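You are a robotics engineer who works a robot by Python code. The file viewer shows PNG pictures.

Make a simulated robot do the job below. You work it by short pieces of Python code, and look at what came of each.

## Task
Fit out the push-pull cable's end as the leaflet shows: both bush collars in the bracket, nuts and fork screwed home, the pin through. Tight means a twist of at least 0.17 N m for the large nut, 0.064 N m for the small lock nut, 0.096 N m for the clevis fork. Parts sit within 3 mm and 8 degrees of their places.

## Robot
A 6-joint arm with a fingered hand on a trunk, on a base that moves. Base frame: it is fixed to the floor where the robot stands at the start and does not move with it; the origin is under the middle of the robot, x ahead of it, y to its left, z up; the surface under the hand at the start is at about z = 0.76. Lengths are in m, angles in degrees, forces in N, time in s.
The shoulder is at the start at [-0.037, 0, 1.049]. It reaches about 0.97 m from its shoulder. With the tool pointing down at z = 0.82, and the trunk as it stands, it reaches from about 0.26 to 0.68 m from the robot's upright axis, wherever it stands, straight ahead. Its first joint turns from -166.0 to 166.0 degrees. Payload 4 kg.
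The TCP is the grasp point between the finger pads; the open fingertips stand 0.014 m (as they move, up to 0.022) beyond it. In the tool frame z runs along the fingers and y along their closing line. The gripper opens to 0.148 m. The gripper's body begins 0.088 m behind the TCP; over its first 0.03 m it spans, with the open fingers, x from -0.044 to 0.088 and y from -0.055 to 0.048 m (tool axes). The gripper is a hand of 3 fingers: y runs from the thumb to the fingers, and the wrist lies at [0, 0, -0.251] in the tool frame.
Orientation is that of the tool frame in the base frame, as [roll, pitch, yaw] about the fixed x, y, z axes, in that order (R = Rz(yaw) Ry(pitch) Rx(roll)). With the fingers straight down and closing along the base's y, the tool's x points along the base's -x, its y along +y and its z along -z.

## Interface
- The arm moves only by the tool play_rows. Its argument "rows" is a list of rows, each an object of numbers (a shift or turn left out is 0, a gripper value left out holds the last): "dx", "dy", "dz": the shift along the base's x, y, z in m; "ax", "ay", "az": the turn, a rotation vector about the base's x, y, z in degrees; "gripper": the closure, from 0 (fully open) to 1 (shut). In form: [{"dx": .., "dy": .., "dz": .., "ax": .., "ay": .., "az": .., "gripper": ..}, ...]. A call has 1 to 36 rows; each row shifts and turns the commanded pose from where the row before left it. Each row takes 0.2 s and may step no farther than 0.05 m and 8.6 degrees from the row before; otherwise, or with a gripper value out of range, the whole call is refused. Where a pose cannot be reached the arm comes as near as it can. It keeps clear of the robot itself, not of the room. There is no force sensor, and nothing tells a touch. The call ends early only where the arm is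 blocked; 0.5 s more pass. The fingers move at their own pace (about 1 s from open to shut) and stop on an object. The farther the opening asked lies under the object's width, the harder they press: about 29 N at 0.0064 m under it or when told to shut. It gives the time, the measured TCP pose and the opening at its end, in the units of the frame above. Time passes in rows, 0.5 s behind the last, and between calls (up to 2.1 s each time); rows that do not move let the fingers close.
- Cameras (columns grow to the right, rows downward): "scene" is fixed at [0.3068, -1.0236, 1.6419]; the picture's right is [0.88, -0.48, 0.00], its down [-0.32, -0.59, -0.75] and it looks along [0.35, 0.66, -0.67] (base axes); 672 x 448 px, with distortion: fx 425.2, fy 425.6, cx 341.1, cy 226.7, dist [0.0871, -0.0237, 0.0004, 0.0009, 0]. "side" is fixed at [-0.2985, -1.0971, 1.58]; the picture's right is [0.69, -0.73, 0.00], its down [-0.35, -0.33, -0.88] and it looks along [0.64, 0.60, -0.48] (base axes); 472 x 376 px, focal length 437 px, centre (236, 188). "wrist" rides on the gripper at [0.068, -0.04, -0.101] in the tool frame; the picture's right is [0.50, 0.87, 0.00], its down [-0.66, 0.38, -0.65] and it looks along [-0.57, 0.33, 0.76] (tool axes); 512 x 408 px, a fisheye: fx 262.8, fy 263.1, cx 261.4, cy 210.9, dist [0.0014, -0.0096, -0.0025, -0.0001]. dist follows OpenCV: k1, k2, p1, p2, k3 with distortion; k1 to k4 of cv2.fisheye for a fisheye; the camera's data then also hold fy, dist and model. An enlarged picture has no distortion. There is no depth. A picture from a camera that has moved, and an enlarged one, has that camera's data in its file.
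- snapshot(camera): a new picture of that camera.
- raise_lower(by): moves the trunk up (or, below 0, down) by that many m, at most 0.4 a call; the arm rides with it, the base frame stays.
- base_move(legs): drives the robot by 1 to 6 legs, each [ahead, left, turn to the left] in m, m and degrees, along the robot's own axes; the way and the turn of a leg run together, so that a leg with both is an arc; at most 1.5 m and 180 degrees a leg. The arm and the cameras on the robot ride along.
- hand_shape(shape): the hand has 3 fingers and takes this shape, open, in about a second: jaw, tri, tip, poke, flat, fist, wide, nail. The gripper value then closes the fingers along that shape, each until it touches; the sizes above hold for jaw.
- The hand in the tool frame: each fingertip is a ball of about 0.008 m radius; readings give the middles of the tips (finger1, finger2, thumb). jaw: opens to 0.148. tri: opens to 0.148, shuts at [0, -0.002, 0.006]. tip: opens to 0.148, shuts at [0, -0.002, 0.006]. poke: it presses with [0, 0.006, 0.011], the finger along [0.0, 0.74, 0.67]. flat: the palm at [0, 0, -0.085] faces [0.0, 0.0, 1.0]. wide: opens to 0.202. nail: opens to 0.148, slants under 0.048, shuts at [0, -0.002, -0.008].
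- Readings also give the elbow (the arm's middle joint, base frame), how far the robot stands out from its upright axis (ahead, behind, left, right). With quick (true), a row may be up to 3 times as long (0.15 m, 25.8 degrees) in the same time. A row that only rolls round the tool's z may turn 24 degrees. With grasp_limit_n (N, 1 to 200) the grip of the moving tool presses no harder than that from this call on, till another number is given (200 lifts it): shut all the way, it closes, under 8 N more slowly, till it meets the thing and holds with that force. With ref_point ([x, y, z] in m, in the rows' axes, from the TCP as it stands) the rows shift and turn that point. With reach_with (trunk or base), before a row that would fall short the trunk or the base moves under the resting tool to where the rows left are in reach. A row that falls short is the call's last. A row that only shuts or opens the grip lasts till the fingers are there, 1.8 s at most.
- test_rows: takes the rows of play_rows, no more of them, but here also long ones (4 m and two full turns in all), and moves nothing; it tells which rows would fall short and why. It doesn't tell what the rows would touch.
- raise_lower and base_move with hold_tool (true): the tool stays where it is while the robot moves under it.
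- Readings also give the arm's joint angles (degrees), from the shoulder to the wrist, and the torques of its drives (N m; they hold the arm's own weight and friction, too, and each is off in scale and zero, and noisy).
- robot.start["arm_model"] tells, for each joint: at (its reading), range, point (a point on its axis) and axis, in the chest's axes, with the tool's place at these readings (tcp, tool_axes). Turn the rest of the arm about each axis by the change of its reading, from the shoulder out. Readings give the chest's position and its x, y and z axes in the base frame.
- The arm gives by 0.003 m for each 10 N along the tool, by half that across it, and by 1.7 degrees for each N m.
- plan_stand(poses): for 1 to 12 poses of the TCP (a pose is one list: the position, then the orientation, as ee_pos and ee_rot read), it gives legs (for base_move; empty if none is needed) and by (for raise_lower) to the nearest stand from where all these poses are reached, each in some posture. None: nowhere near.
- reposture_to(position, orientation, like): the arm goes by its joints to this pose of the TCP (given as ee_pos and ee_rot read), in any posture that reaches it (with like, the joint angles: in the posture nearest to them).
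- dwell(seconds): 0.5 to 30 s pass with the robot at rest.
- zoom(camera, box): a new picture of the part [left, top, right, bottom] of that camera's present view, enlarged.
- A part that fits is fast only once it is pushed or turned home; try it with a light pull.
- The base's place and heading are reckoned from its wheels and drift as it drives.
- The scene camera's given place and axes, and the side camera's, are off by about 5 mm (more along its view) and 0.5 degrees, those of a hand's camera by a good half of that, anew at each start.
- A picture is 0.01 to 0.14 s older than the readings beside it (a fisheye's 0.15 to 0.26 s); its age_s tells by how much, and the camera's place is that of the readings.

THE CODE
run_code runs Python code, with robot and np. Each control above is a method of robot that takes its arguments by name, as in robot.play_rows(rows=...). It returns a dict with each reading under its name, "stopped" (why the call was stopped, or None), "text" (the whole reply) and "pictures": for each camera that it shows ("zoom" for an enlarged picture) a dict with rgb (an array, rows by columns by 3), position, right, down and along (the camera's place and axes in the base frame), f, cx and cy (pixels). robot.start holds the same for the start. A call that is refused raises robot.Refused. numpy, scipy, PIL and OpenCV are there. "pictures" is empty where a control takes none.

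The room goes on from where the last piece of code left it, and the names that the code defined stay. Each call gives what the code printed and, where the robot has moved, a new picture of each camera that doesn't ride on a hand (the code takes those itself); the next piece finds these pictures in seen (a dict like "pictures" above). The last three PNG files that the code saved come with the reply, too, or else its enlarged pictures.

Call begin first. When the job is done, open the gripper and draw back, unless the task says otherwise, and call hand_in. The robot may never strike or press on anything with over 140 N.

Request:
begin()

```text
The code runs in /workdir/runs/start0.
time: 0.0
ee_pos: [0.3159, -0.1412, 1.1803]
ee_rot: [180.0, 0.1, 180.0]
grip_width: 0.1479
shape: jaw
fingertips: [[0.0714, 0.0415, 0.006], [-0.0708, 0.0404, 0.0062], [0.0001, -0.0818, 0.0063]]
joint angles: [26.8, -10.3, 0.0, 95.9, 4.7, 85.2, -116.9]
joint torques: [0.7, -11.27, 0.45, -5.04, -0.1, -0.06, 0.02]
elbow: [0.0027, 0.014, 1.4202]
trunk travel left (down, up): [-0.2, 0.117]
robot x, y, heading: [0.0007, 0.0014, 0.2]
stands out: [0.398, 0.309, 0.356, 0.26]
chest position: [-0.0669, 0.0002, 1.0543]
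chest axes: [[0.9839, 0.0, -0.1789], [0.0, 1.0, 0.0], [0.1789, 0.0, 0.9839]]
at 0 s; pictures: scene, side
```

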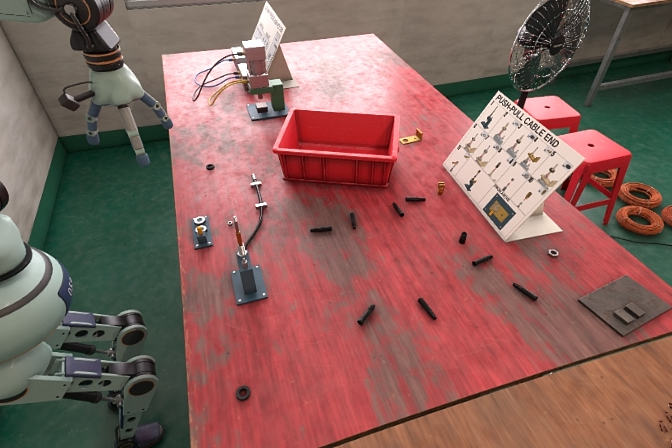

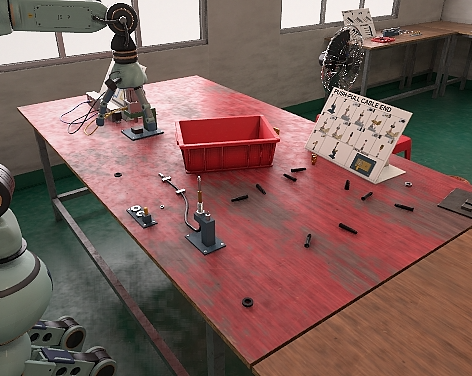

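```python
from PIL import Image
import cv2
print(robot.start.keys())
print(robot.start['arm_model'])
def save(p,name):
    Image.fromarray(np.asarray(p['rgb']).astype(np.uint8)).save(name)
r=robot.zoom(camera='scene',box=[435,85,595,245]); save(r['pictures']['zoom'],'a.png')
print({k:v for k,v in r['pictures']['zoom'].items() if k!='rgb'}, r['pictures']['zoom']['rgb'].shape)
r=robot.zoom(camera='scene',box=[170,160,320,310]); save(r['pictures']['zoom'],'b.png')
r=robot.zoom(camera='side',box=[115,165,235,265]); save(r['pictures']['zoom'],'c.png')
```

```text
dict_keys(['stopped', 'text', 'time', 'ee_pos', 'ee_rot', 'grip_width', 'shape', 'fingertips', 'joint angles', 'joint torques', 'elbow', 'trunk travel left (down, up)', 'robot x, y, heading', 'stands out', 'chest position', 'chest axes', 'pictures', 'arm_model'])
{'at': [26.84, -10.29, 0.0, 95.9, 4.65, 85.18, -116.85], 'range': [[-164.0, 164.0], [-84.0, 118.0], [0.0, 0.0], [2.0, 147.0], [-164.0, 164.0], [-115.0, 115.0], [-172.0, 172.0]], 'point': [[0.03, 0.0, -0.1675], [0.03, 0.0, 0.0], [0.0121, 0.0091, 0.1105], [0.0037, 0.0133, 0.3752], [0.0995, -0.0352, 0.4215], [0.3086, -0.141, 0.4395], [0.3211, -0.141, 0.3706]], 'axis': [[0.0, 0.0, -1.0], [0.4515, 0.8923, 0.0], [0.0, 0.0, 0.0], [0.4515, 0.8923, 0.0], [0.8897, -0.4501, 0.0765], [0.4444, 0.8922, 0.0809], [0.179, 0.0, -0.9839]], 'slides': [False, False, False, False, False, False, False], 'tcp': [0.3534, -0.1409, 0.1929], 'tool_axes': [[-0.9839, 0.0, -0.179], [0.0, 1.0, 0.0], [0.179, 0.0, -0.9839]]}
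{'position': array([ 0.3068, -1.0236,  1.6419]), 'right': array([ 0.8795, -0.4758,  0.    ]), 'down': array([-0.3172, -0.5862, -0.7455]), 'along': array([ 0.3547,  0.6557, -0.6665]), 'f': 1206.1, 'cx': -145.6, 'cy': 396.4, 'age_s': 0.047} (448, 672, 3)
at 0 s; pictures: a.png, b.png, c.png
```

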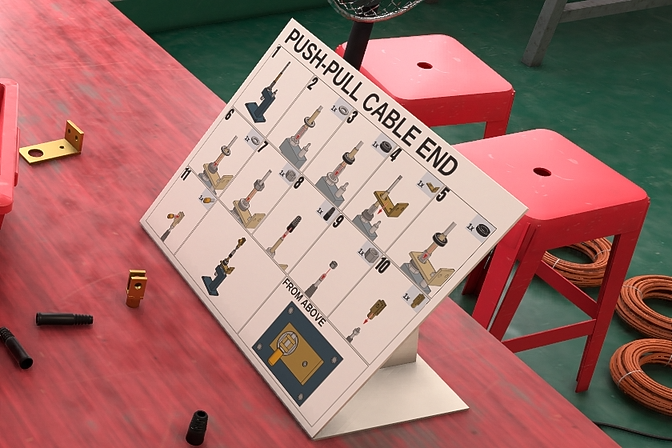

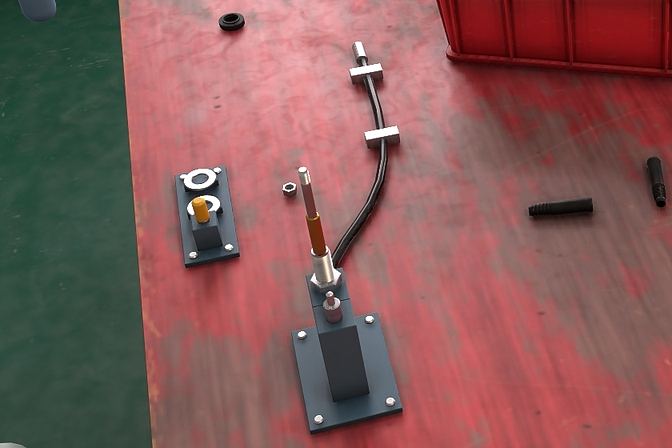

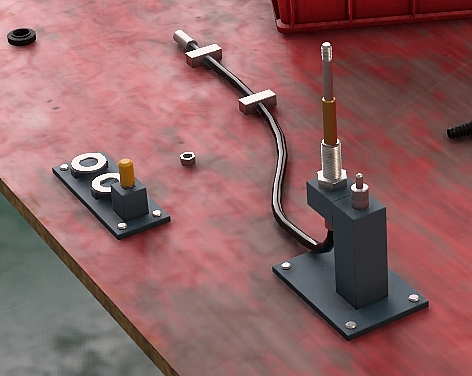

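```python
def zoom(cam,box,name=None,scale=1):
    r=robot.zoom(camera=cam,box=box); p=r['pictures']['zoom']
    if name:
        im=Image.fromarray(np.asarray(p['rgb']).astype(np.uint8))
        if scale!=1: im=im.resize((int(im.width*scale),int(im.height*scale)),Image.LANCZOS)
        im.save(name)
    return p
p1=zoom('scene',[455,95,565,168],'a.png',2)
p2=zoom('scene',[475,125,585,198],'b.png',2)
p3=zoom('scene',[440,155,550,235],'c.png',2)
```

```text
at 0 s; pictures: a.png, b.png, c.png
```

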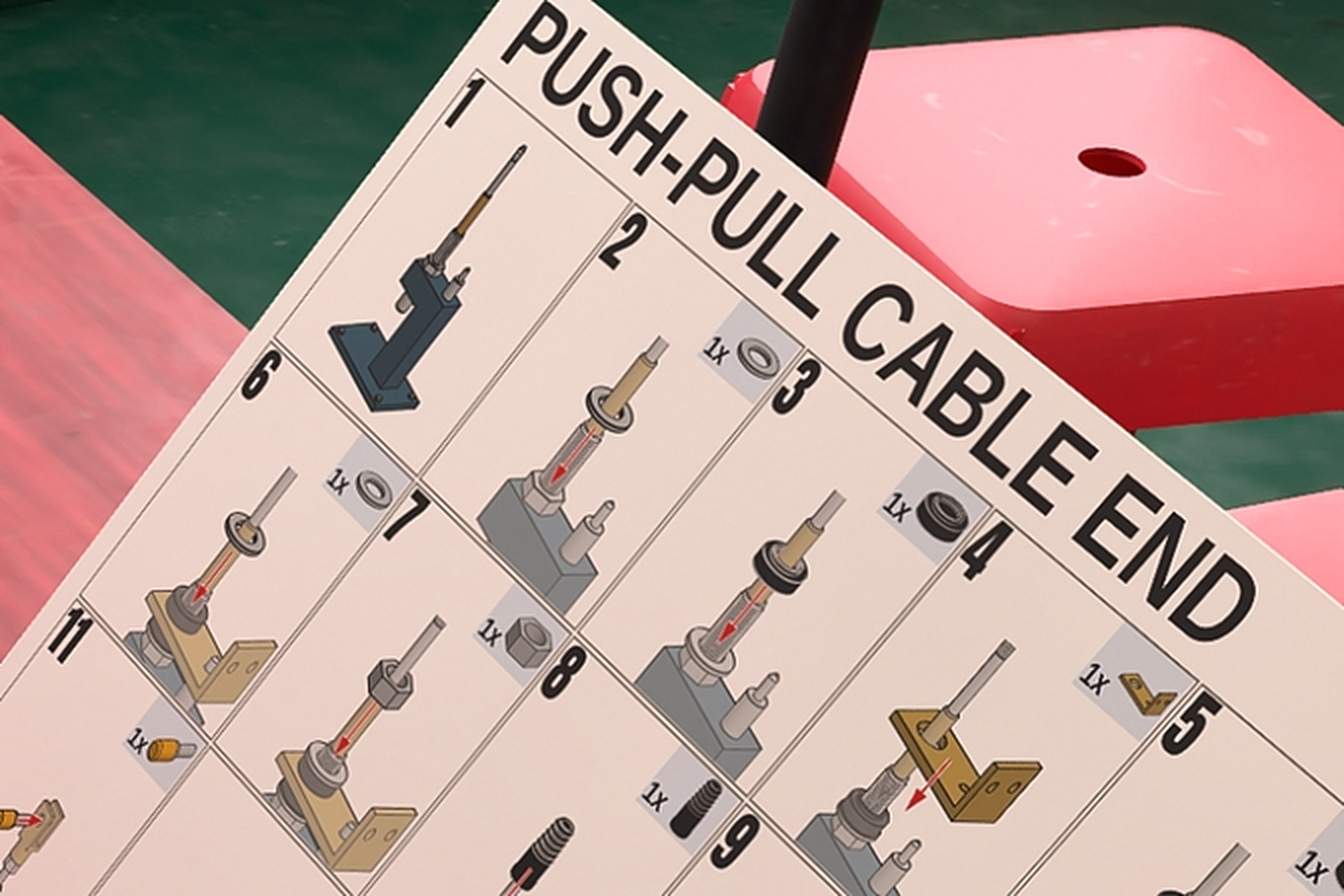

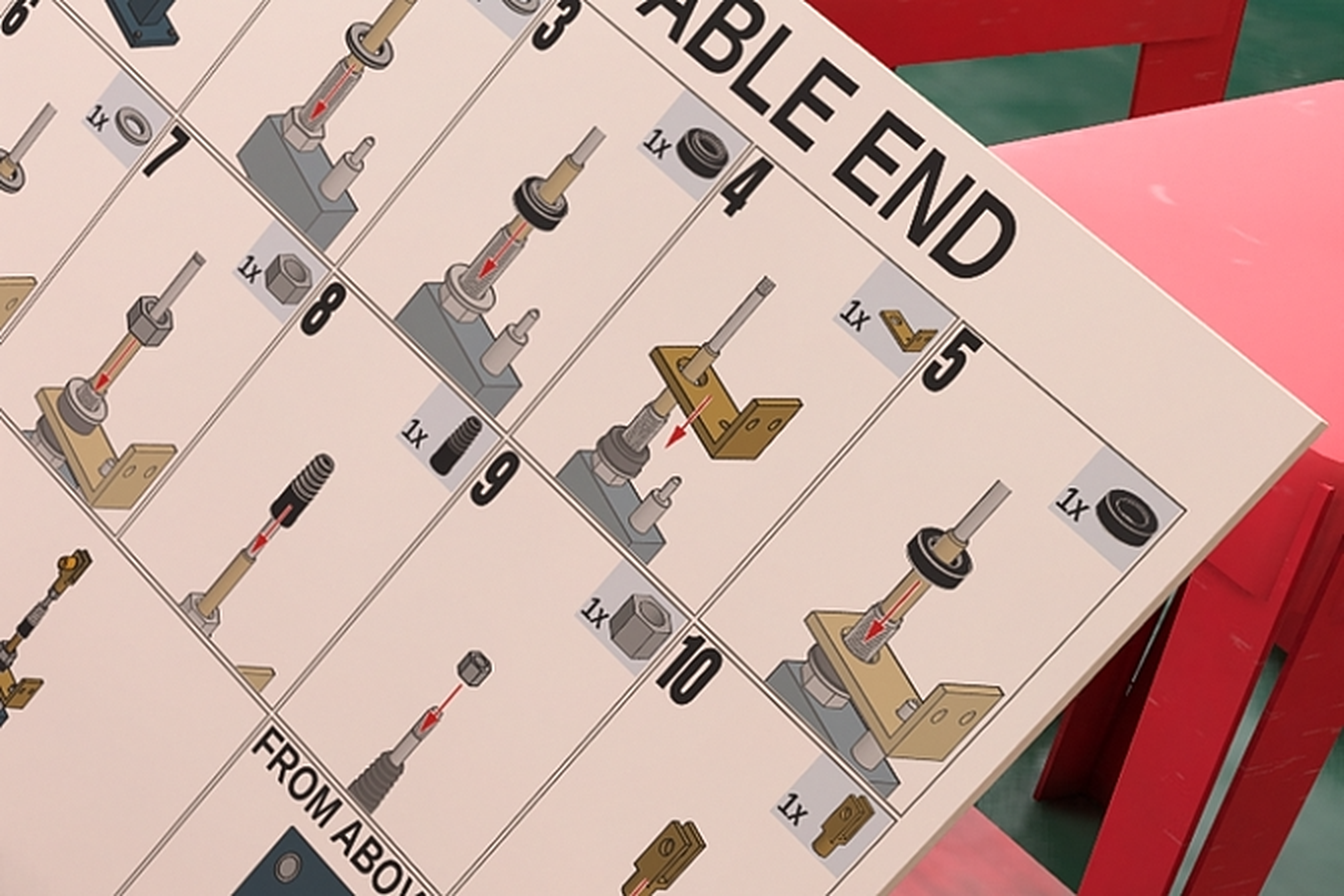

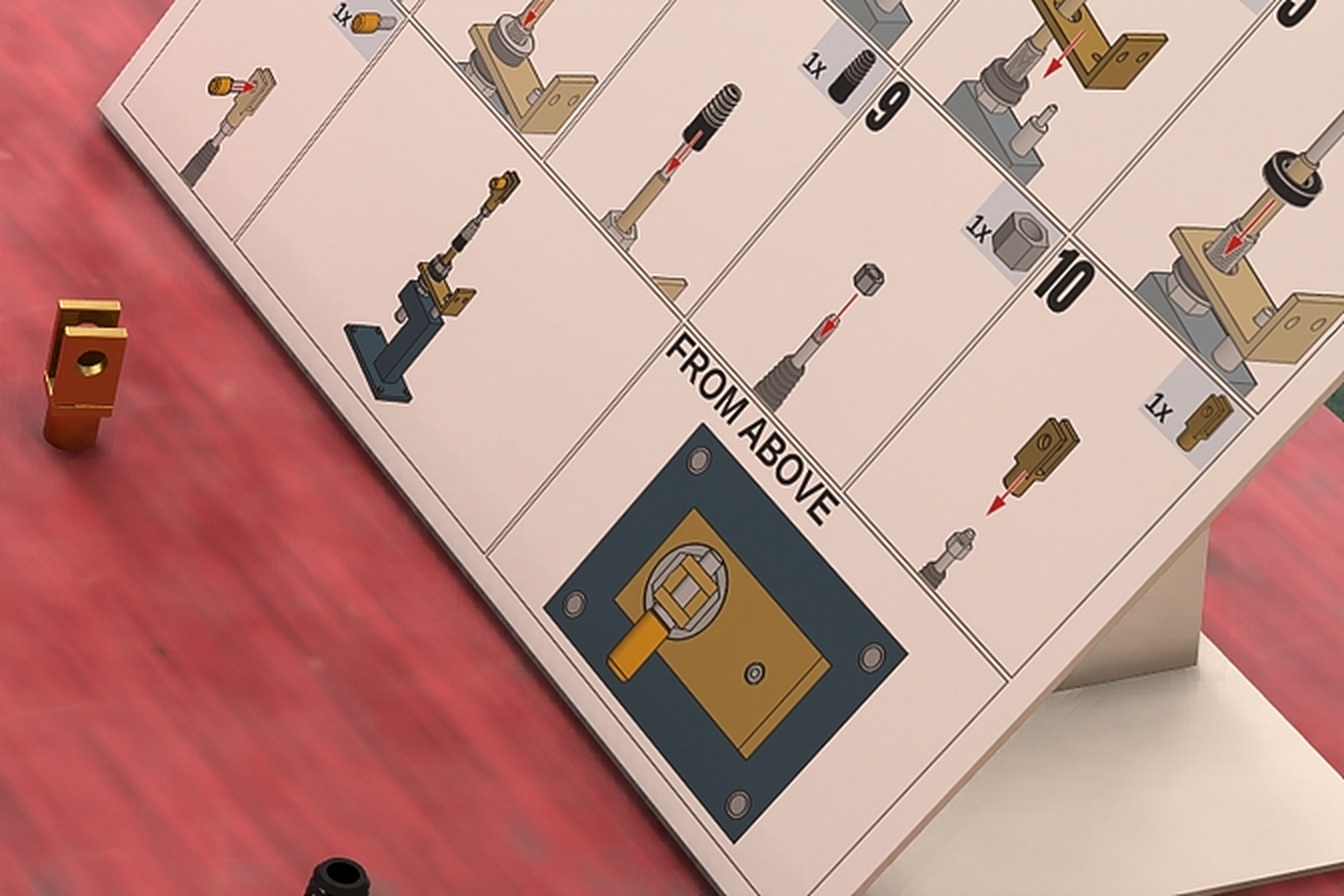

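```python
def montage(ps,name,cols=3,labels=None):
    ims=[np.asarray(p['rgb'] if isinstance(p,dict) else p).astype(np.uint8) for p in ps]
    h=max(i.shape[0] for i in ims); w=max(i.shape[1] for i in ims)
    rows=(len(ims)+cols-1)//cols
    M=np.zeros((rows*h,cols*w,3),np.uint8)
    for k,i in enumerate(ims):
        M[(k//cols)*h:(k//cols)*h+i.shape[0],(k%cols)*w:(k%cols)*w+i.shape[1]]=i
    Image.fromarray(M).save(name)
def zc(cam,c,w=60):
    h=w*(448/672 if cam=='scene' else 376/472 if cam=='side' else 408/512)
    return zoom(cam,[c[0]-w/2,c[1]-h/2,c[0]+w/2,c[1]+h/2])
cs=[(210,167),(243,393),(553,253),(463,238),(441,188),(412,137)]
Z=[zc('scene',c,56) for c in cs]
montage(Z,'a.png',3)
cs=[(203,230),(235,228),(248,275),(625,312)]
Z2=[zc('scene',c,80) for c in cs]
montage(Z2,'b.png',2)
cs=[(118,175),(248,302),(408,184),(347,186),(141,215),(203,205)]
Z3=[zc('side',c,70) for c in cs]
montage(Z3,'c.png',3)
```

```text
at 0 s; pictures: b.png, c.png
```

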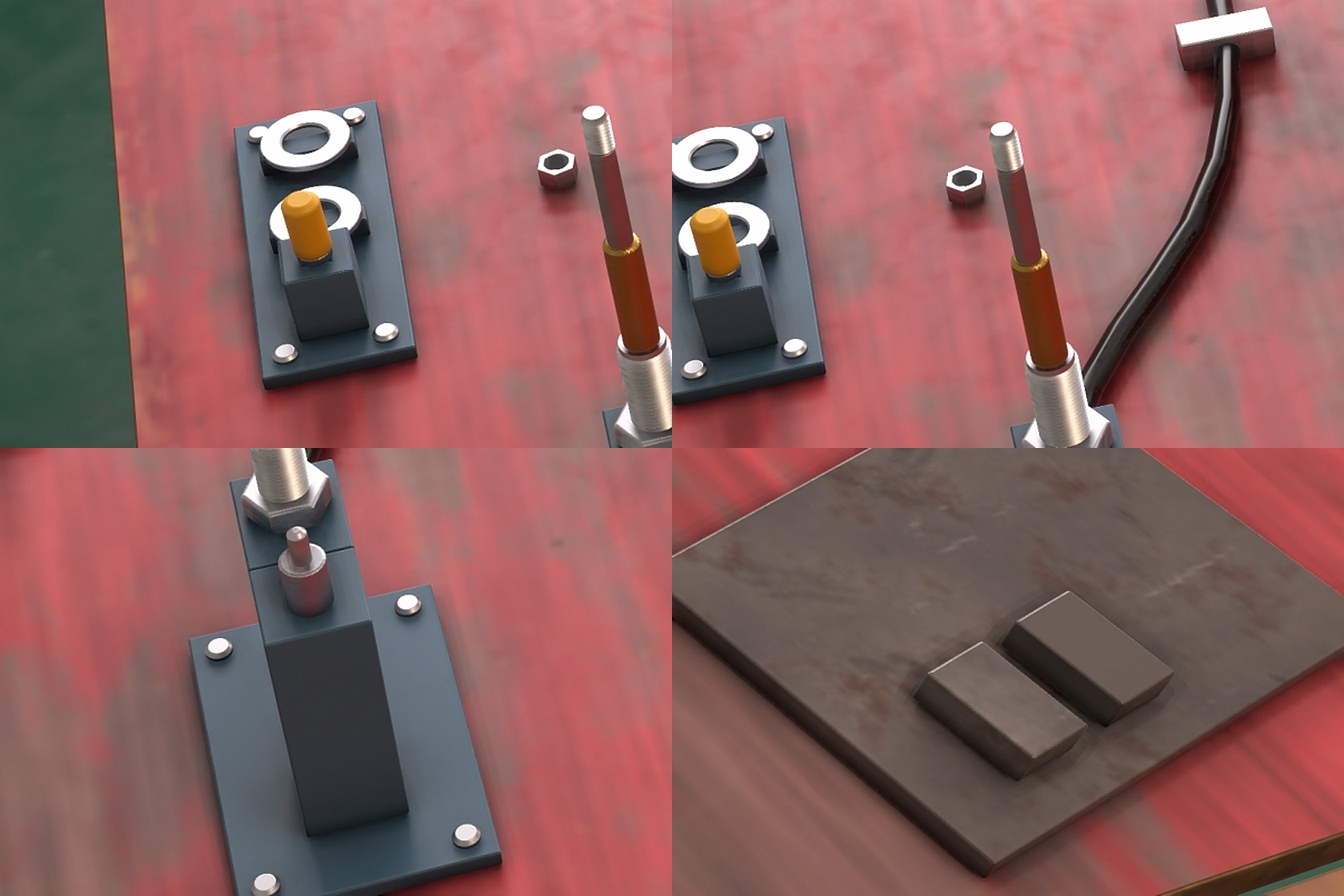

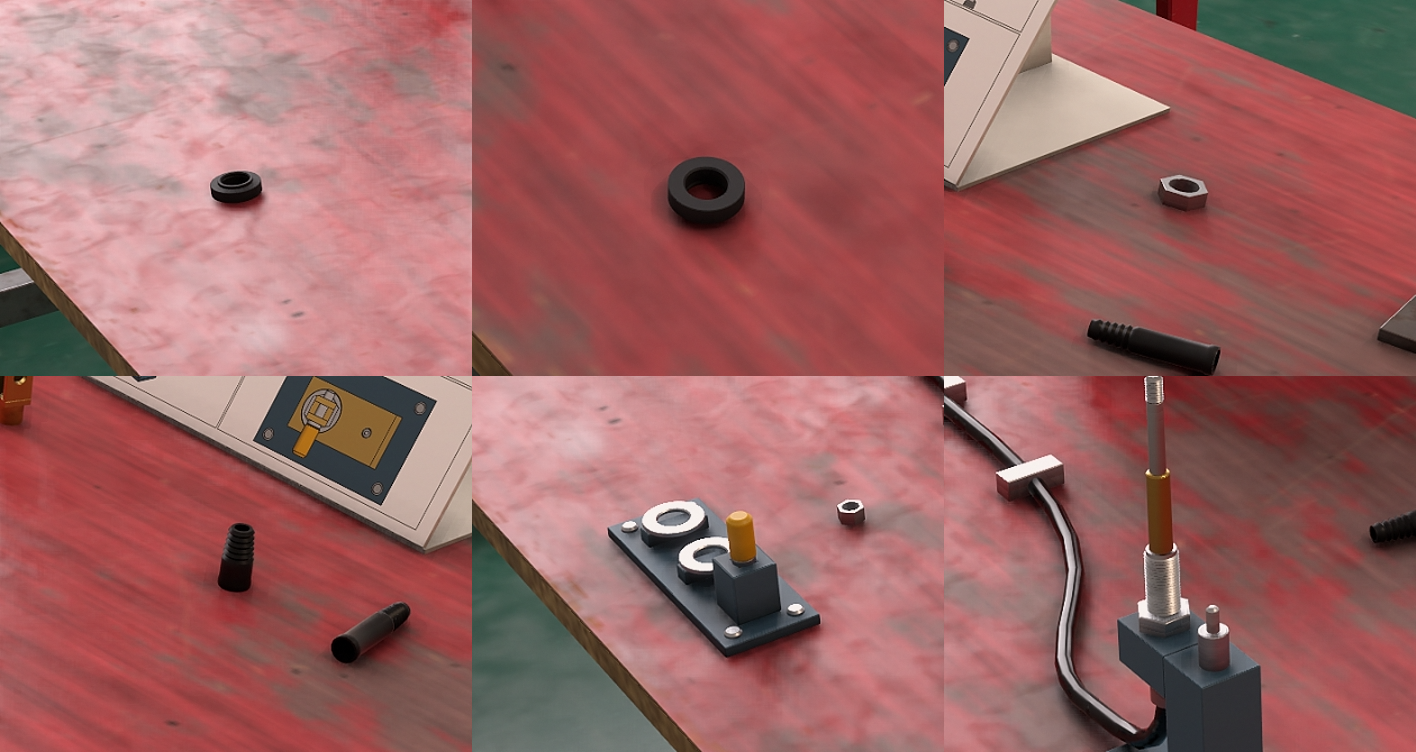

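View /workdir/runs/start0/a.png

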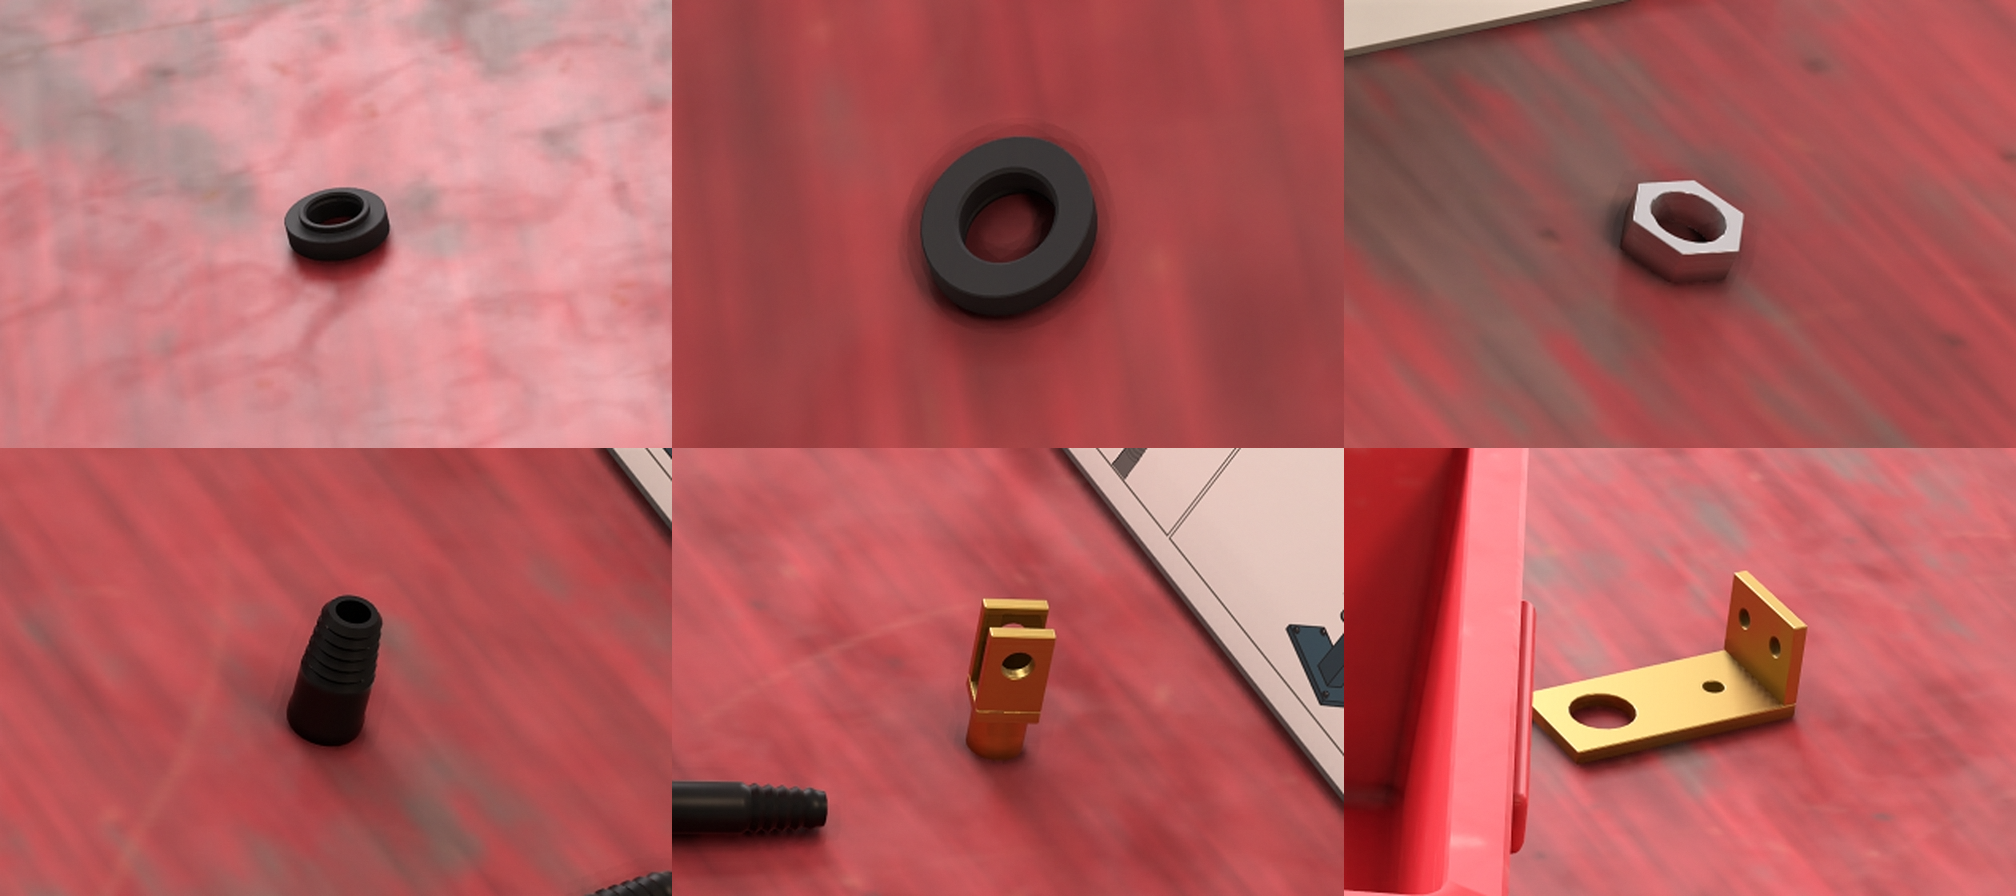

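```python
from scipy.spatial.transform import Rotation as Rot
def ray(p,uv):
    u,v=uv
    f=p['f']; fy=p.get('fy',f)
    x=(u-p['cx'])/f; y=(v-p['cy'])/fy
    if 'dist' in p and p.get('dist') is not None:
        K=np.array([[f,0,p['cx']],[0,fy,p['cy']],[0,0,1.]])
        if 'fish' in str(p.get('model','')):
            x,y=cv2.fisheye.undistortPoints(np.array([[[u,v]]],float),K,np.array(p['dist'],float))[0,0]
        else:
            x,y=cv2.undistortPoints(np.array([[[u,v]]],float),K,np.array(p['dist'],float))[0,0]
    d=x*np.array(p['right'])+y*np.array(p['down'])+np.array(p['along'])
    return np.array(p['position'],float),d/np.linalg.norm(d)
def proj(p,X):
    X=np.atleast_2d(np.array(X,float))-np.array(p['position'])
    c=np.stack([X@np.array(p['right']),X@np.array(p['down']),X@np.array(p['along'])],1)
    f=p['f']; fy=p.get('fy',f)
    K=np.array([[f,0,p['cx']],[0,fy,p['cy']],[0,0,1.]])
    if 'dist' in p and p.get('dist') is not None:
        if 'fish' in str(p.get('model','')):
            uv=cv2.fisheye.projectPoints(c[None],np.zeros(3),np.zeros(3),K,np.array(p['dist'],float))[0][0]
        else:
            uv=cv2.projectPoints(c,np.zeros(3),np.zeros(3),K,np.array(p['dist'],float))[0][:,0]
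    else:
        uv=np.stack([f*c[:,0]/c[:,2]+p['cx'],fy*c[:,1]/c[:,2]+p['cy']],1)
    return uv if len(uv)>1 else uv[0]
def onz(p,uv,z):
    o,d=ray(p,uv); return o+d*(z-o[2])/d[2]
def tri(obs):
    A=np.zeros((3,3)); b=np.zeros(3); R=[]
    for p,uv in obs:
        o,d=ray(p,uv); P=np.eye(3)-np.outer(d,d); A+=P; b+=P@o; R.append((o,P))
    X=np.linalg.solve(A,b)
    return X,[round(float(np.linalg.norm(P@(X-o)))*1000,2) for o,P in R]
np.set_printoptions(precision=4,suppress=True,linewidth=150)
print('bushA',tri([(Z[0],(336,207)),(Z3[0],(236,179))]))
print('bushB',tri([(Z[1],(1008-672,216)),(Z3[1],(706-472,183))]))
print('nut',tri([(Z[2],(1688-1344,217)),(Z3[2],(1183-944,186))]))
print('boot',tri([(Z[3],(352,610-448)),(Z3[3],(241,527-376))]))
print('washer1',tri([(Z2[0],(305,140)),(Z3[4],(673-472,518-376))]))
print('pin top',tri([(Z2[0],(301,201)),(Z3[4],(739-472,516-376))]))
print('small nut',tri([(Z2[0],(557,162)),(Z3[4],(851-472,506-376))]))
print('dowel',tri([(Z2[2],(297,533-448)),(Z3[5],(1212-944,608-376))]))
print('rod top',tri([(Z2[0],(595,113)),(Z3[5],(1153-944,378-376))]))
print('fork',onz(Z[4],(995-672,738-448),0.76))
print('bracket hole',onz(Z[5],(1602-1344,711-448),0.764), onz(Z[5],(1714-1344,686-448),0.764))
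S=robot.start['pictures']
print({k:{a:b for a,b in v.items() if a!='rgb'} for k,v in S.items()})
for n,uv in [('edge1',(162,56)),('edge2',(190,440)),('far1',(373,34)),('bin',(283,180)),('bin2',(390,187)),('leaf1',(443,167)),('leaf2',(505,242)),('leaf3',(562,231)),('c',(672,335)),('d',(330,445))]:
    print(n,onz(S['scene'],uv,0.76))
w=robot.snapshot(camera='wrist')['pictures']['wrist']; save(w,'a.png')
print({a:b for a,b in w.items() if a!='rgb'})
```

```text
bushA (array([0.5063, 0.3164, 0.789 ]), [3.57, 3.57])
bushB (array([ 0.3374, -0.5353,  0.7779]), [1.17, 1.17])
nut (array([ 1.2335, -0.5573,  0.7814]), [3.28, 3.28])
boot (array([ 1.0466, -0.3999,  0.81  ]), [2.85, 2.85])
washer1 (array([0.3969, 0.0391, 0.7923]), [2.5, 2.5])
pin top (array([ 0.3832, -0.0431,  0.8339]), [2.07, 2.07])
small nut (array([ 0.4749, -0.0062,  0.784 ]), [2.58, 2.58])
dowel (array([ 0.4418, -0.2792,  0.8942]), [1.73, 1.73])
rod top (array([ 0.4501, -0.2371,  0.9907]), [2.51, 2.51])
fork [ 1.1504 -0.1668  0.76  ]
bracket hole [1.2439 0.1714 0.764 ] [1.2862 0.167  0.764 ]
{'scene': {'position': array([ 0.3068, -1.0236,  1.6419]), 'right': array([ 0.8795, -0.4758,  0.    ]), 'down': array([-0.3172, -0.5862, -0.7455]), 'along': array([ 0.3547,  0.6557, -0.6665]), 'f': 425.2, 'cx': 341.1, 'cy': 226.7, 'fy': 425.6, 'dist': array([ 0.0871, -0.0237,  0.0004,  0.0009,  0.    ]), 'model': 'radial', 'age_s': 0.047}, 'wrist': {'position': array([ 0.2471, -0.1805,  1.284 ]), 'right': array([-0.5003,  0.8659, -0.    ]), 'down': array([0.6543, 0.378 , 0.655 ]), 'along': array([ 0.5671,  0.3276, -0.7557]), 'f': 262.8, 'cx': 261.4, 'cy': 210.9, 'fy': 263.1, 'dist': array([ 0.0014, -0.0096, -0.0025, -0.0001]), 'model': 'fisheye', 'age_s': 0.208}, 'side': {'position': array([-0.2985, -1.0971,  1.58  ]), 'right':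 array([ 0.6876, -0.726 ,  0.    ]), 'down': array([-0.3511, -0.3325, -0.8753]), 'along': array([ 0.6355,  0.6019, -0.4836]), 'f': 437.2, 'cx': 236.0, 'cy': 188.0, 'age_s': 0.023}}
edge1 [0.5825 1.5215 0.76  ]
edge2 [ 0.2175 -0.5658  0.76  ]
far1 [1.7857 1.302  0.76  ]
bin [0.7132 0.1597 0.76  ]
bin2 [ 1.0234 -0.0552  0.76  ]
leaf1 [ 1.2602 -0.0452  0.76  ]
leaf2 [ 1.1698 -0.4459  0.76  ]
leaf3 [ 1.352  -0.4894  0.76  ]
c [ 1.2759 -0.8577  0.76  ]
d [ 0.4531 -0.7072  0.76  ]
{'position': array([ 0.2471, -0.1805,  1.284 ]), 'right': array([-0.5003,  0.8659, -0.    ]), 'down': array([0.6543, 0.378 , 0.655 ]), 'along': array([ 0.5671,  0.3276, -0.7557]), 'f': 262.8, 'cx': 261.4, 'cy': 210.9, 'fy': 263.1, 'dist': array([ 0.0014, -0.0096, -0.0025, -0.0001]), 'model': 'fisheye', 'age_s': 0.208}
at 0 s; pictures: a.png
```

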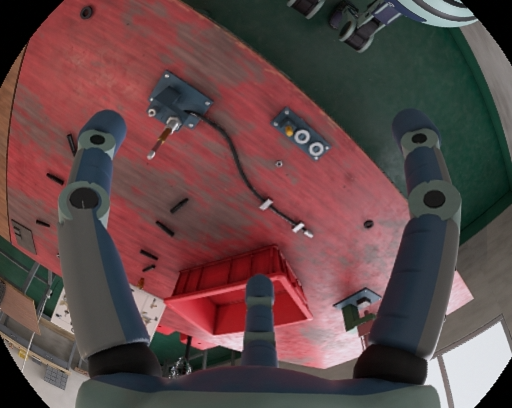

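```python
for pos in [[1.0466,-0.3999,0.80],[1.2335,-0.5573,0.785],[1.14,-0.18,0.8],[1.27,0.15,0.8]]:
    try:
        r=robot.plan_stand(poses=[pos+[180,0,180]]); print(r['text'])
    except Exception as e: print(e)
zoom('scene',[400,0,672,260],'a.png',2)
zoom('side',[220,0,472,220],'b.png',2)
zoom('scene',[0,150,260,448],'c.png',2)
```

```text
legs: None
by: None
legs: None
by: None
legs: None
by: None
legs: None
by: None
at 0 s; pictures: scene, side, a.png, b.png, c.png
```

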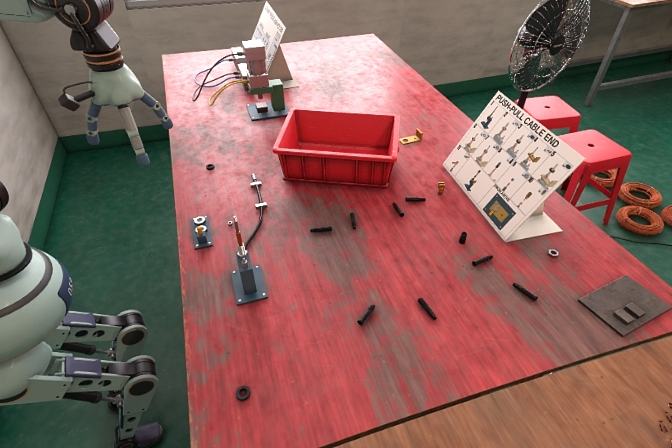

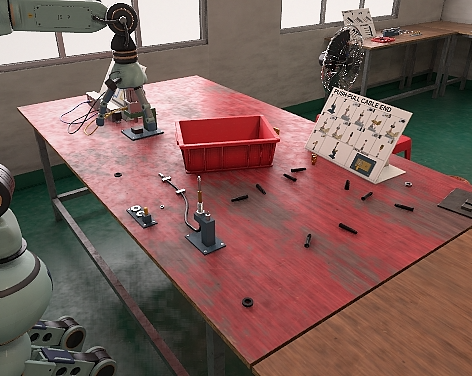

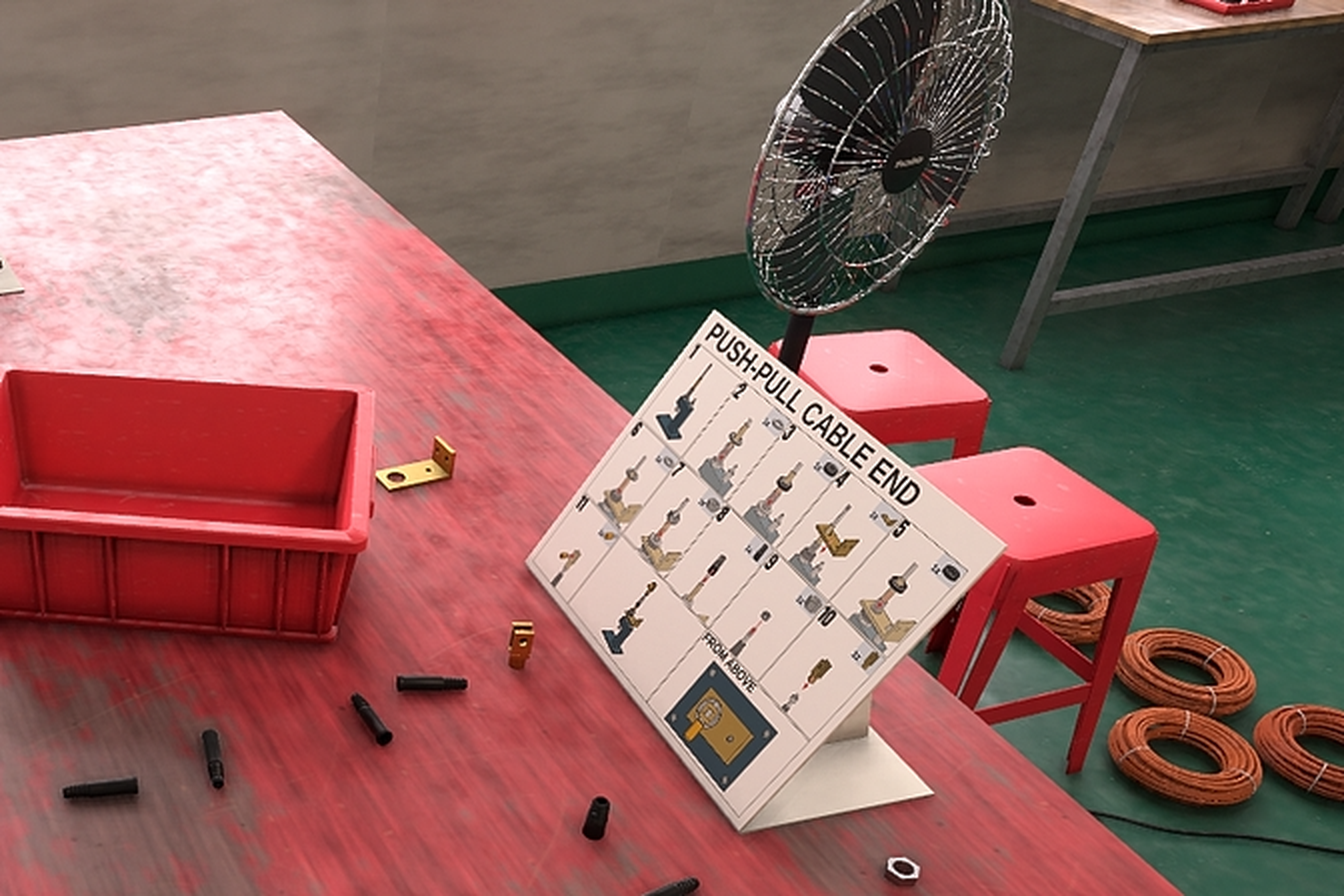

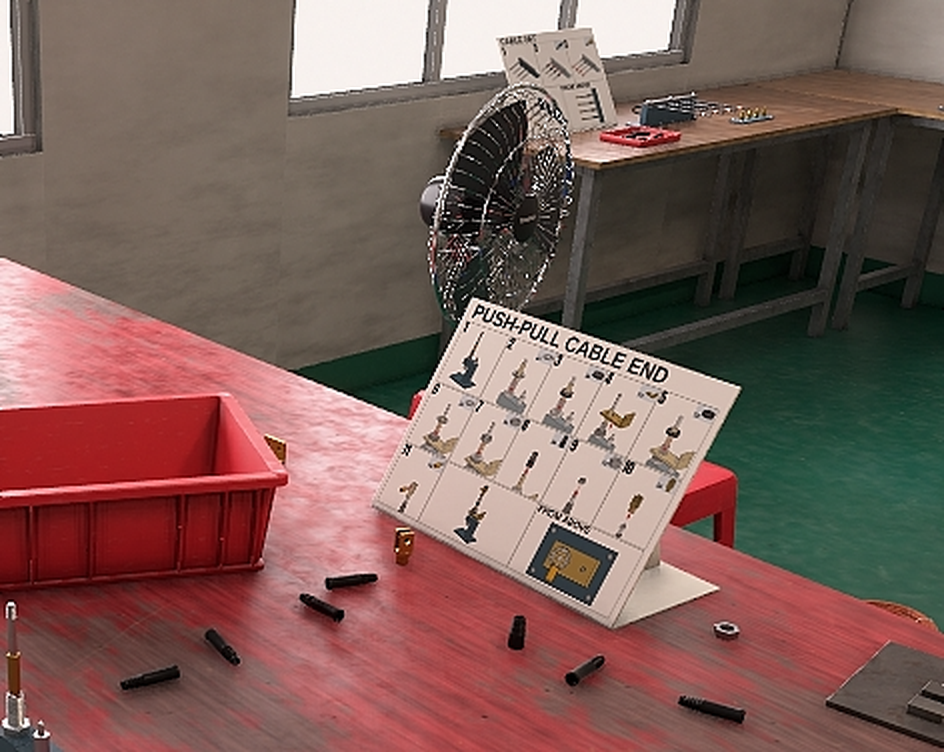

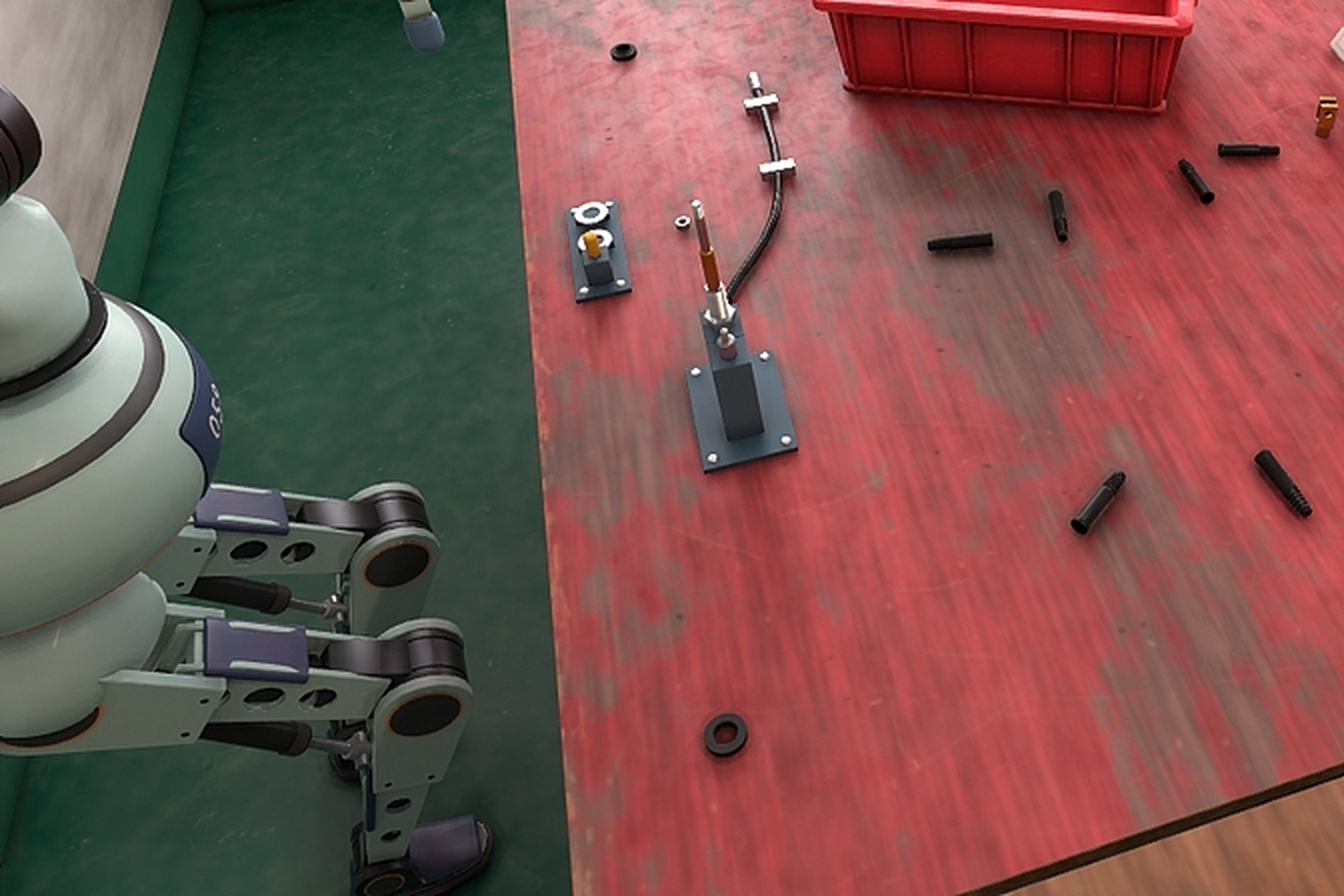

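```python
ST={'r':robot.start}
def RM(rpy): return Rot.from_euler('xyz',rpy,degrees=True).as_matrix()
def RPY(R): return Rot.from_matrix(R).as_euler('xyz',degrees=True)
def Rz(a): return Rot.from_euler('z',a,degrees=True).as_matrix()
def Ry(a): return Rot.from_euler('y',a,degrees=True).as_matrix()
def Rx(a): return Rot.from_euler('x',a,degrees=True).as_matrix()
def RV(v): return Rot.from_rotvec(v,degrees=True).as_matrix()
def upd(r):
    if 'ee_pos' in r: ST['r']=r
    if r.get('stopped'): print('STOPPED:',r['stopped'])
    return r
def pos(): return np.array(ST['r']['ee_pos'],float)
def rot(): return RM(ST['r']['ee_rot'])
def show():
    r=ST['r']; print('t',r['time'],'pos',np.array(r['ee_pos']),'rot',np.array(r['ee_rot']),'w',r['grip_width'],'q',np.array(r['joint angles']),'base',np.array(r['robot x, y, heading']))
def mkrows(dp,rv,step=0.04,astep=8.0,n=None):
    dp=np.array(dp,float); rv=np.array(rv,float)
    if n is None: n=max(1,int(np.ceil(np.linalg.norm(dp)/step-1e-9)),int(np.ceil(np.linalg.norm(rv)/astep-1e-9)))
    return [dict(dx=dp[0]/n,dy=dp[1]/n,dz=dp[2]/n,ax=rv[0]/n,ay=rv[1]/n,az=rv[2]/n) for _ in range(n)]
def play(rows,**kw):
    r=None
    for i in range(0,len(rows),36):
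        r=upd(robot.play_rows(rows=[{k:float(v) for k,v in x.items()} for x in rows[i:i+36]],**kw))
        if r.get('stopped'): break
    return r
def rel(dp=(0,0,0),rv=(0,0,0),step=0.04,astep=8.0,n=None,**kw):
    return play(mkrows(dp,rv,step,astep,n),**kw)
def delta(p=None,R=None):
    dp=np.zeros(3) if p is None else np.array(p,float)-pos()
    rv=np.zeros(3) if R is None else Rot.from_matrix(R@rot().T).as_rotvec(degrees=True)
    return dp,rv
def goto(p=None,R=None,step=0.04,astep=8.0,**kw):
    dp,rv=delta(p,R); return rel(dp,rv,step,astep,**kw)
def test(p=None,R=None):
    dp,rv=delta(p,R); r=robot.test_rows(rows=[{k:float(v) for k,v in x.items()} for x in mkrows(dp,rv,0.1,15)]); return r['text']
def snap(cam='wrist',name=None,scale=1):
    p=robot.snapshot(camera=cam)['pictures'][cam]
    if name:
        im=Image.fromarray(np.asarray(p['rgb']).astype(np.uint8))
        if scale!=1: im=im.resize((int(im.width*scale),int(im.height*scale)),Image.LANCZOS)
        im.save(name)
    return p
R0=RM([180,0,180])
print(test([0.35,-0.14,1.4],Ry(-45)@R0))
r=goto([0.35,-0.14,1.4],Ry(-45)@R0); print(r['text'])
W0=snap('wrist','a.png',2)
```

```text
would fall short: row 1, 2, 3 (row 1: the arm would meet the robot's body; short by 0.005 m and 1.0 degrees; the last pose is in reach with the trunk moved by -0.1 m; with reach_with the robot looks for a place from which the rows are in reach)
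fingertips at the last pose, as now bent (base frame): [[0.304, -0.099, 1.346], [0.404, -0.099, 1.446], [0.354, -0.222, 1.396]]
time: 0.9
ee_pos: [0.3271, -0.141, 1.2491]
ee_rot: [-179.9, 14.0, -179.9]
grip_width: 0.1479
shape: jaw
fingertips: [[0.0714, 0.0415, 0.006], [-0.0708, 0.0404, 0.0062], [0.0001, -0.0818, 0.0063]]
joint angles: [32.6, -15.9, 0.0, 91.8, 12.8, 83.4, -121.8]
joint torques: [0.16, -8.57, 0.37, -4.99, -0.01, -0.42, 0.02]
elbow: [-0.0269, 0.0359, 1.423]
out of reach, approached as far as the arm can: row 2 (row 2: the arm would meet the robot's body; short by 0.005 m and 1.0 degrees)
joints allow a turn about the tool's z of: [290.0, -50.0]
trunk travel left (down, up): [-0.2, 0.117]
robot x, y, heading: [0.0007, 0.0014, 0.2]
stands out: [0.41, 0.309, 0.356, 0.26]
chest position: [-0.0667, 0.0001, 1.0543]
chest axes: [[0.9838, 0.0, -0.179], [0.0, 1.0, 0.0001], [0.179, -0.0001, 0.9838]]
at 1 s; pictures: scene, side, a.png
```

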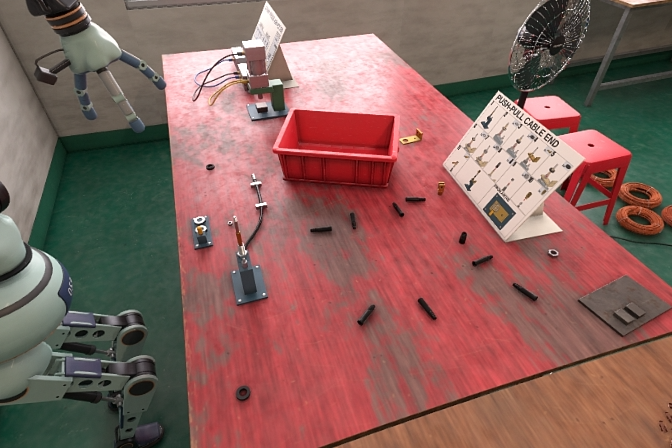

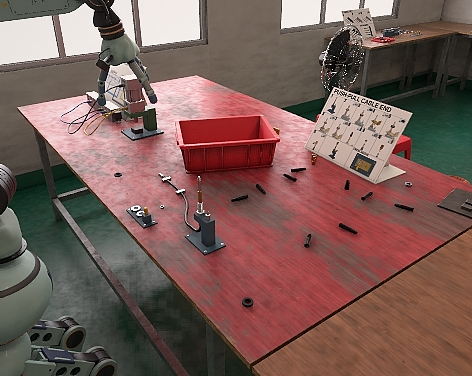

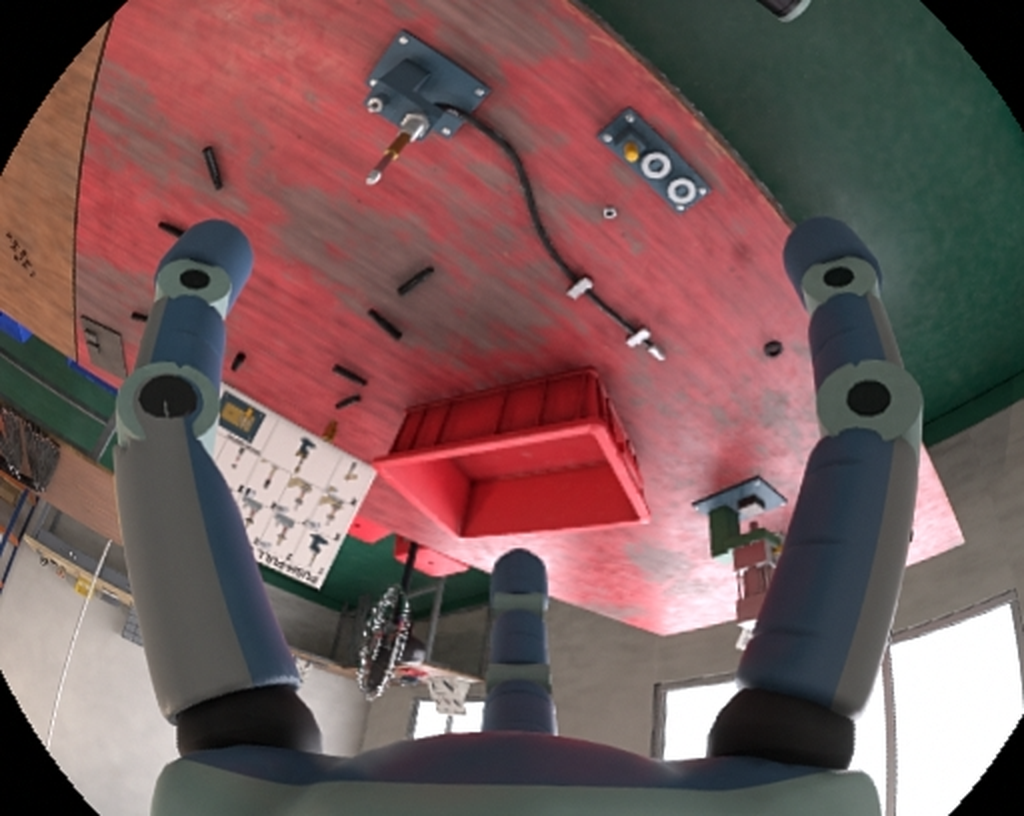

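```python
AM=robot.start['arm_model']
AT=np.array(AM['at']); PT=np.array(AM['point']); AX=np.array(AM['axis']); RG=np.array(AM['range'])
def chest(r=None):
    r=r or ST['r']; return np.array(r['chest position']),np.array(r['chest axes']).T
def fk(q,ch=None,pts=False):
    c,C=ch or chest()
    R=np.eye(3); t=np.zeros(3); P=[]
    for i in range(7):
        P.append(c+C@(R@PT[i]+t))
        if i==2: continue
        a=AX[i]/np.linalg.norm(AX[i]); Ri=RV(a*(q[i]-AT[i]))
        t=t+R@(PT[i]-Ri@PT[i]); R=R@Ri
    p=c+C@(R@np.array(AM['tcp'])+t); Rt=C@R@np.array(AM['tool_axes']).T
    return (p,Rt,np.array(P)) if pts else (p,Rt)
print(fk(ST['r']['joint angles'])[0],RPY(fk(ST['r']['joint angles'])[1]),pos())
from scipy.optimize import least_squares
IDX=[0,1,3,4,5,6]
def ik(p,R,q0=None,ch=None):
    q0=np.array(ST['r']['joint angles'] if q0 is None else q0,float)
    def f(x):
        q=np.zeros(7); q[IDX]=x; pp,RR=fk(q,ch)
        return np.r_[(pp-p)*1000,Rot.from_matrix(RR@R.T).as_rotvec(degrees=True)*3]
    s=least_squares(f,np.clip(q0[IDX],RG[IDX,0]+.1,RG[IDX,1]-.1),bounds=(RG[IDX,0],RG[IDX,1]))
    q=np.zeros(7); q[IDX]=s.x; return q,float(np.linalg.norm(s.fun))
print(test([0.62,-0.2,1.45],Ry(-60)@R0))
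print(ik(np.array([0.62,-0.2,1.45]),Ry(-60)@R0))
def upright(p,name=None,F=330,W=1100,H=800):
    # re-project to a level pinhole view
    a=np.array(p['along']); r=np.cross(a,[0,0,1.]); r/=np.linalg.norm(r); d=np.cross(a,r)
    q=dict(position=p['position'],right=r,down=d,along=a,f=F,cx=W/2,cy=H/2)
    u,v=np.meshgrid(np.arange(W),np.arange(H))
    D=((u-W/2)/F)[...,None]*r+((v-H/2)/F)[...,None]*d+a
    uv=proj(p,np.array(p['position'])+D.reshape(-1,3)).reshape(H,W,2).astype(np.float32)
    q['rgb']=cv2.remap(np.asarray(p['rgb']).astype(np.uint8),uv[...,0],uv[...,1],cv2.INTER_CUBIC)
    if name: save(q,name)
    return q
```

```text
[ 0.3267 -0.1403  1.2501] [-179.8873   13.9698 -179.9162] [ 0.3271 -0.141   1.2491]
every row is in reach
fingertips at the last pose, as now bent (base frame): [[0.589, -0.159, 1.385], [0.659, -0.159, 1.508], [0.624, -0.282, 1.447]]
(array([  30.5645,   18.8061,    0.    ,   30.389 ,   31.3805,   66.8188, -114.7515]), 1.6720471082122254e-11)
at 1 s; pictures: scene, side
```

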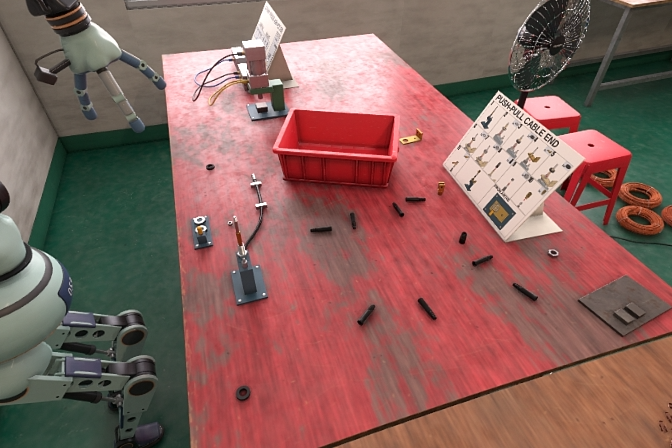

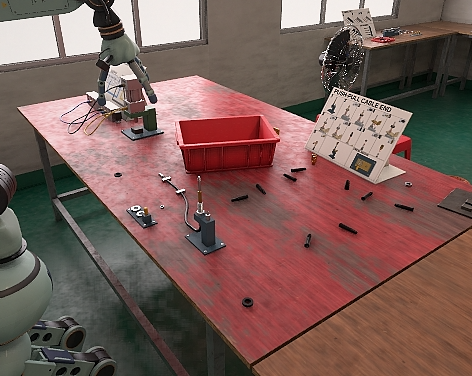

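```python
w0=robot.start['pictures']['wrist']; Rs=RM(robot.start['ee_rot'])
CT=Rs.T@np.stack([w0['right'],w0['down'],w0['along']],1); CP=np.array([0.068,-0.04,-0.101]); print(CT)
def camR(yaw,pitch):
    a=np.array([np.cos(np.radians(yaw))*np.cos(np.radians(pitch)),np.sin(np.radians(yaw))*np.cos(np.radians(pitch)),np.sin(np.radians(pitch))])
    r=np.cross(a,[0,0,1.]); r/=np.linalg.norm(r); d=np.cross(a,r)
    return Rot.from_matrix(np.stack([r,d,a],1)@CT.T).as_matrix()
goto([0.62,-0.2,1.45],Ry(-60)@R0); show()
R1=camR(-20,-25); p1=np.array([0.62,-0.25,1.65])
print(ik(p1,R1,[20,10,0,30,0,30,60]))
rel(rv=rot()[:,2]*170,astep=20); show()
print(test(p1,R1))
```

```text
[[ 0.5003 -0.6554 -0.5658]
 [ 0.8659  0.378   0.3276]
 [-0.0009 -0.6539  0.7567]]
t 3.6 pos [ 0.6201 -0.2005  1.4488] rot [179.8  60.  179.9] w 0.1479 q [  30.5   18.9    0.    30.2   31.4   66.9 -114.6] base [0.0007 0.0014 0.2   ]
(array([ 27.0429,  13.0862,   0.    ,  38.3363,  21.9229,  13.9398, 105.0058]), 4.663894537861037e-13)
t 6.0 pos [ 0.6193 -0.1994  1.4509] rot [163.6 -58.7  19.2] w 0.1479 q [30.7 18.4  0.  31.1 31.9 66.6 55. ] base [0.0007 0.0014 0.2   ]
every row is in reach
fingertips at the last pose, as now bent (base frame): [[0.59, -0.315, 1.69], [0.646, -0.26, 1.572], [0.639, -0.181, 1.69]]
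at 6 s; pictures: scene, side
```

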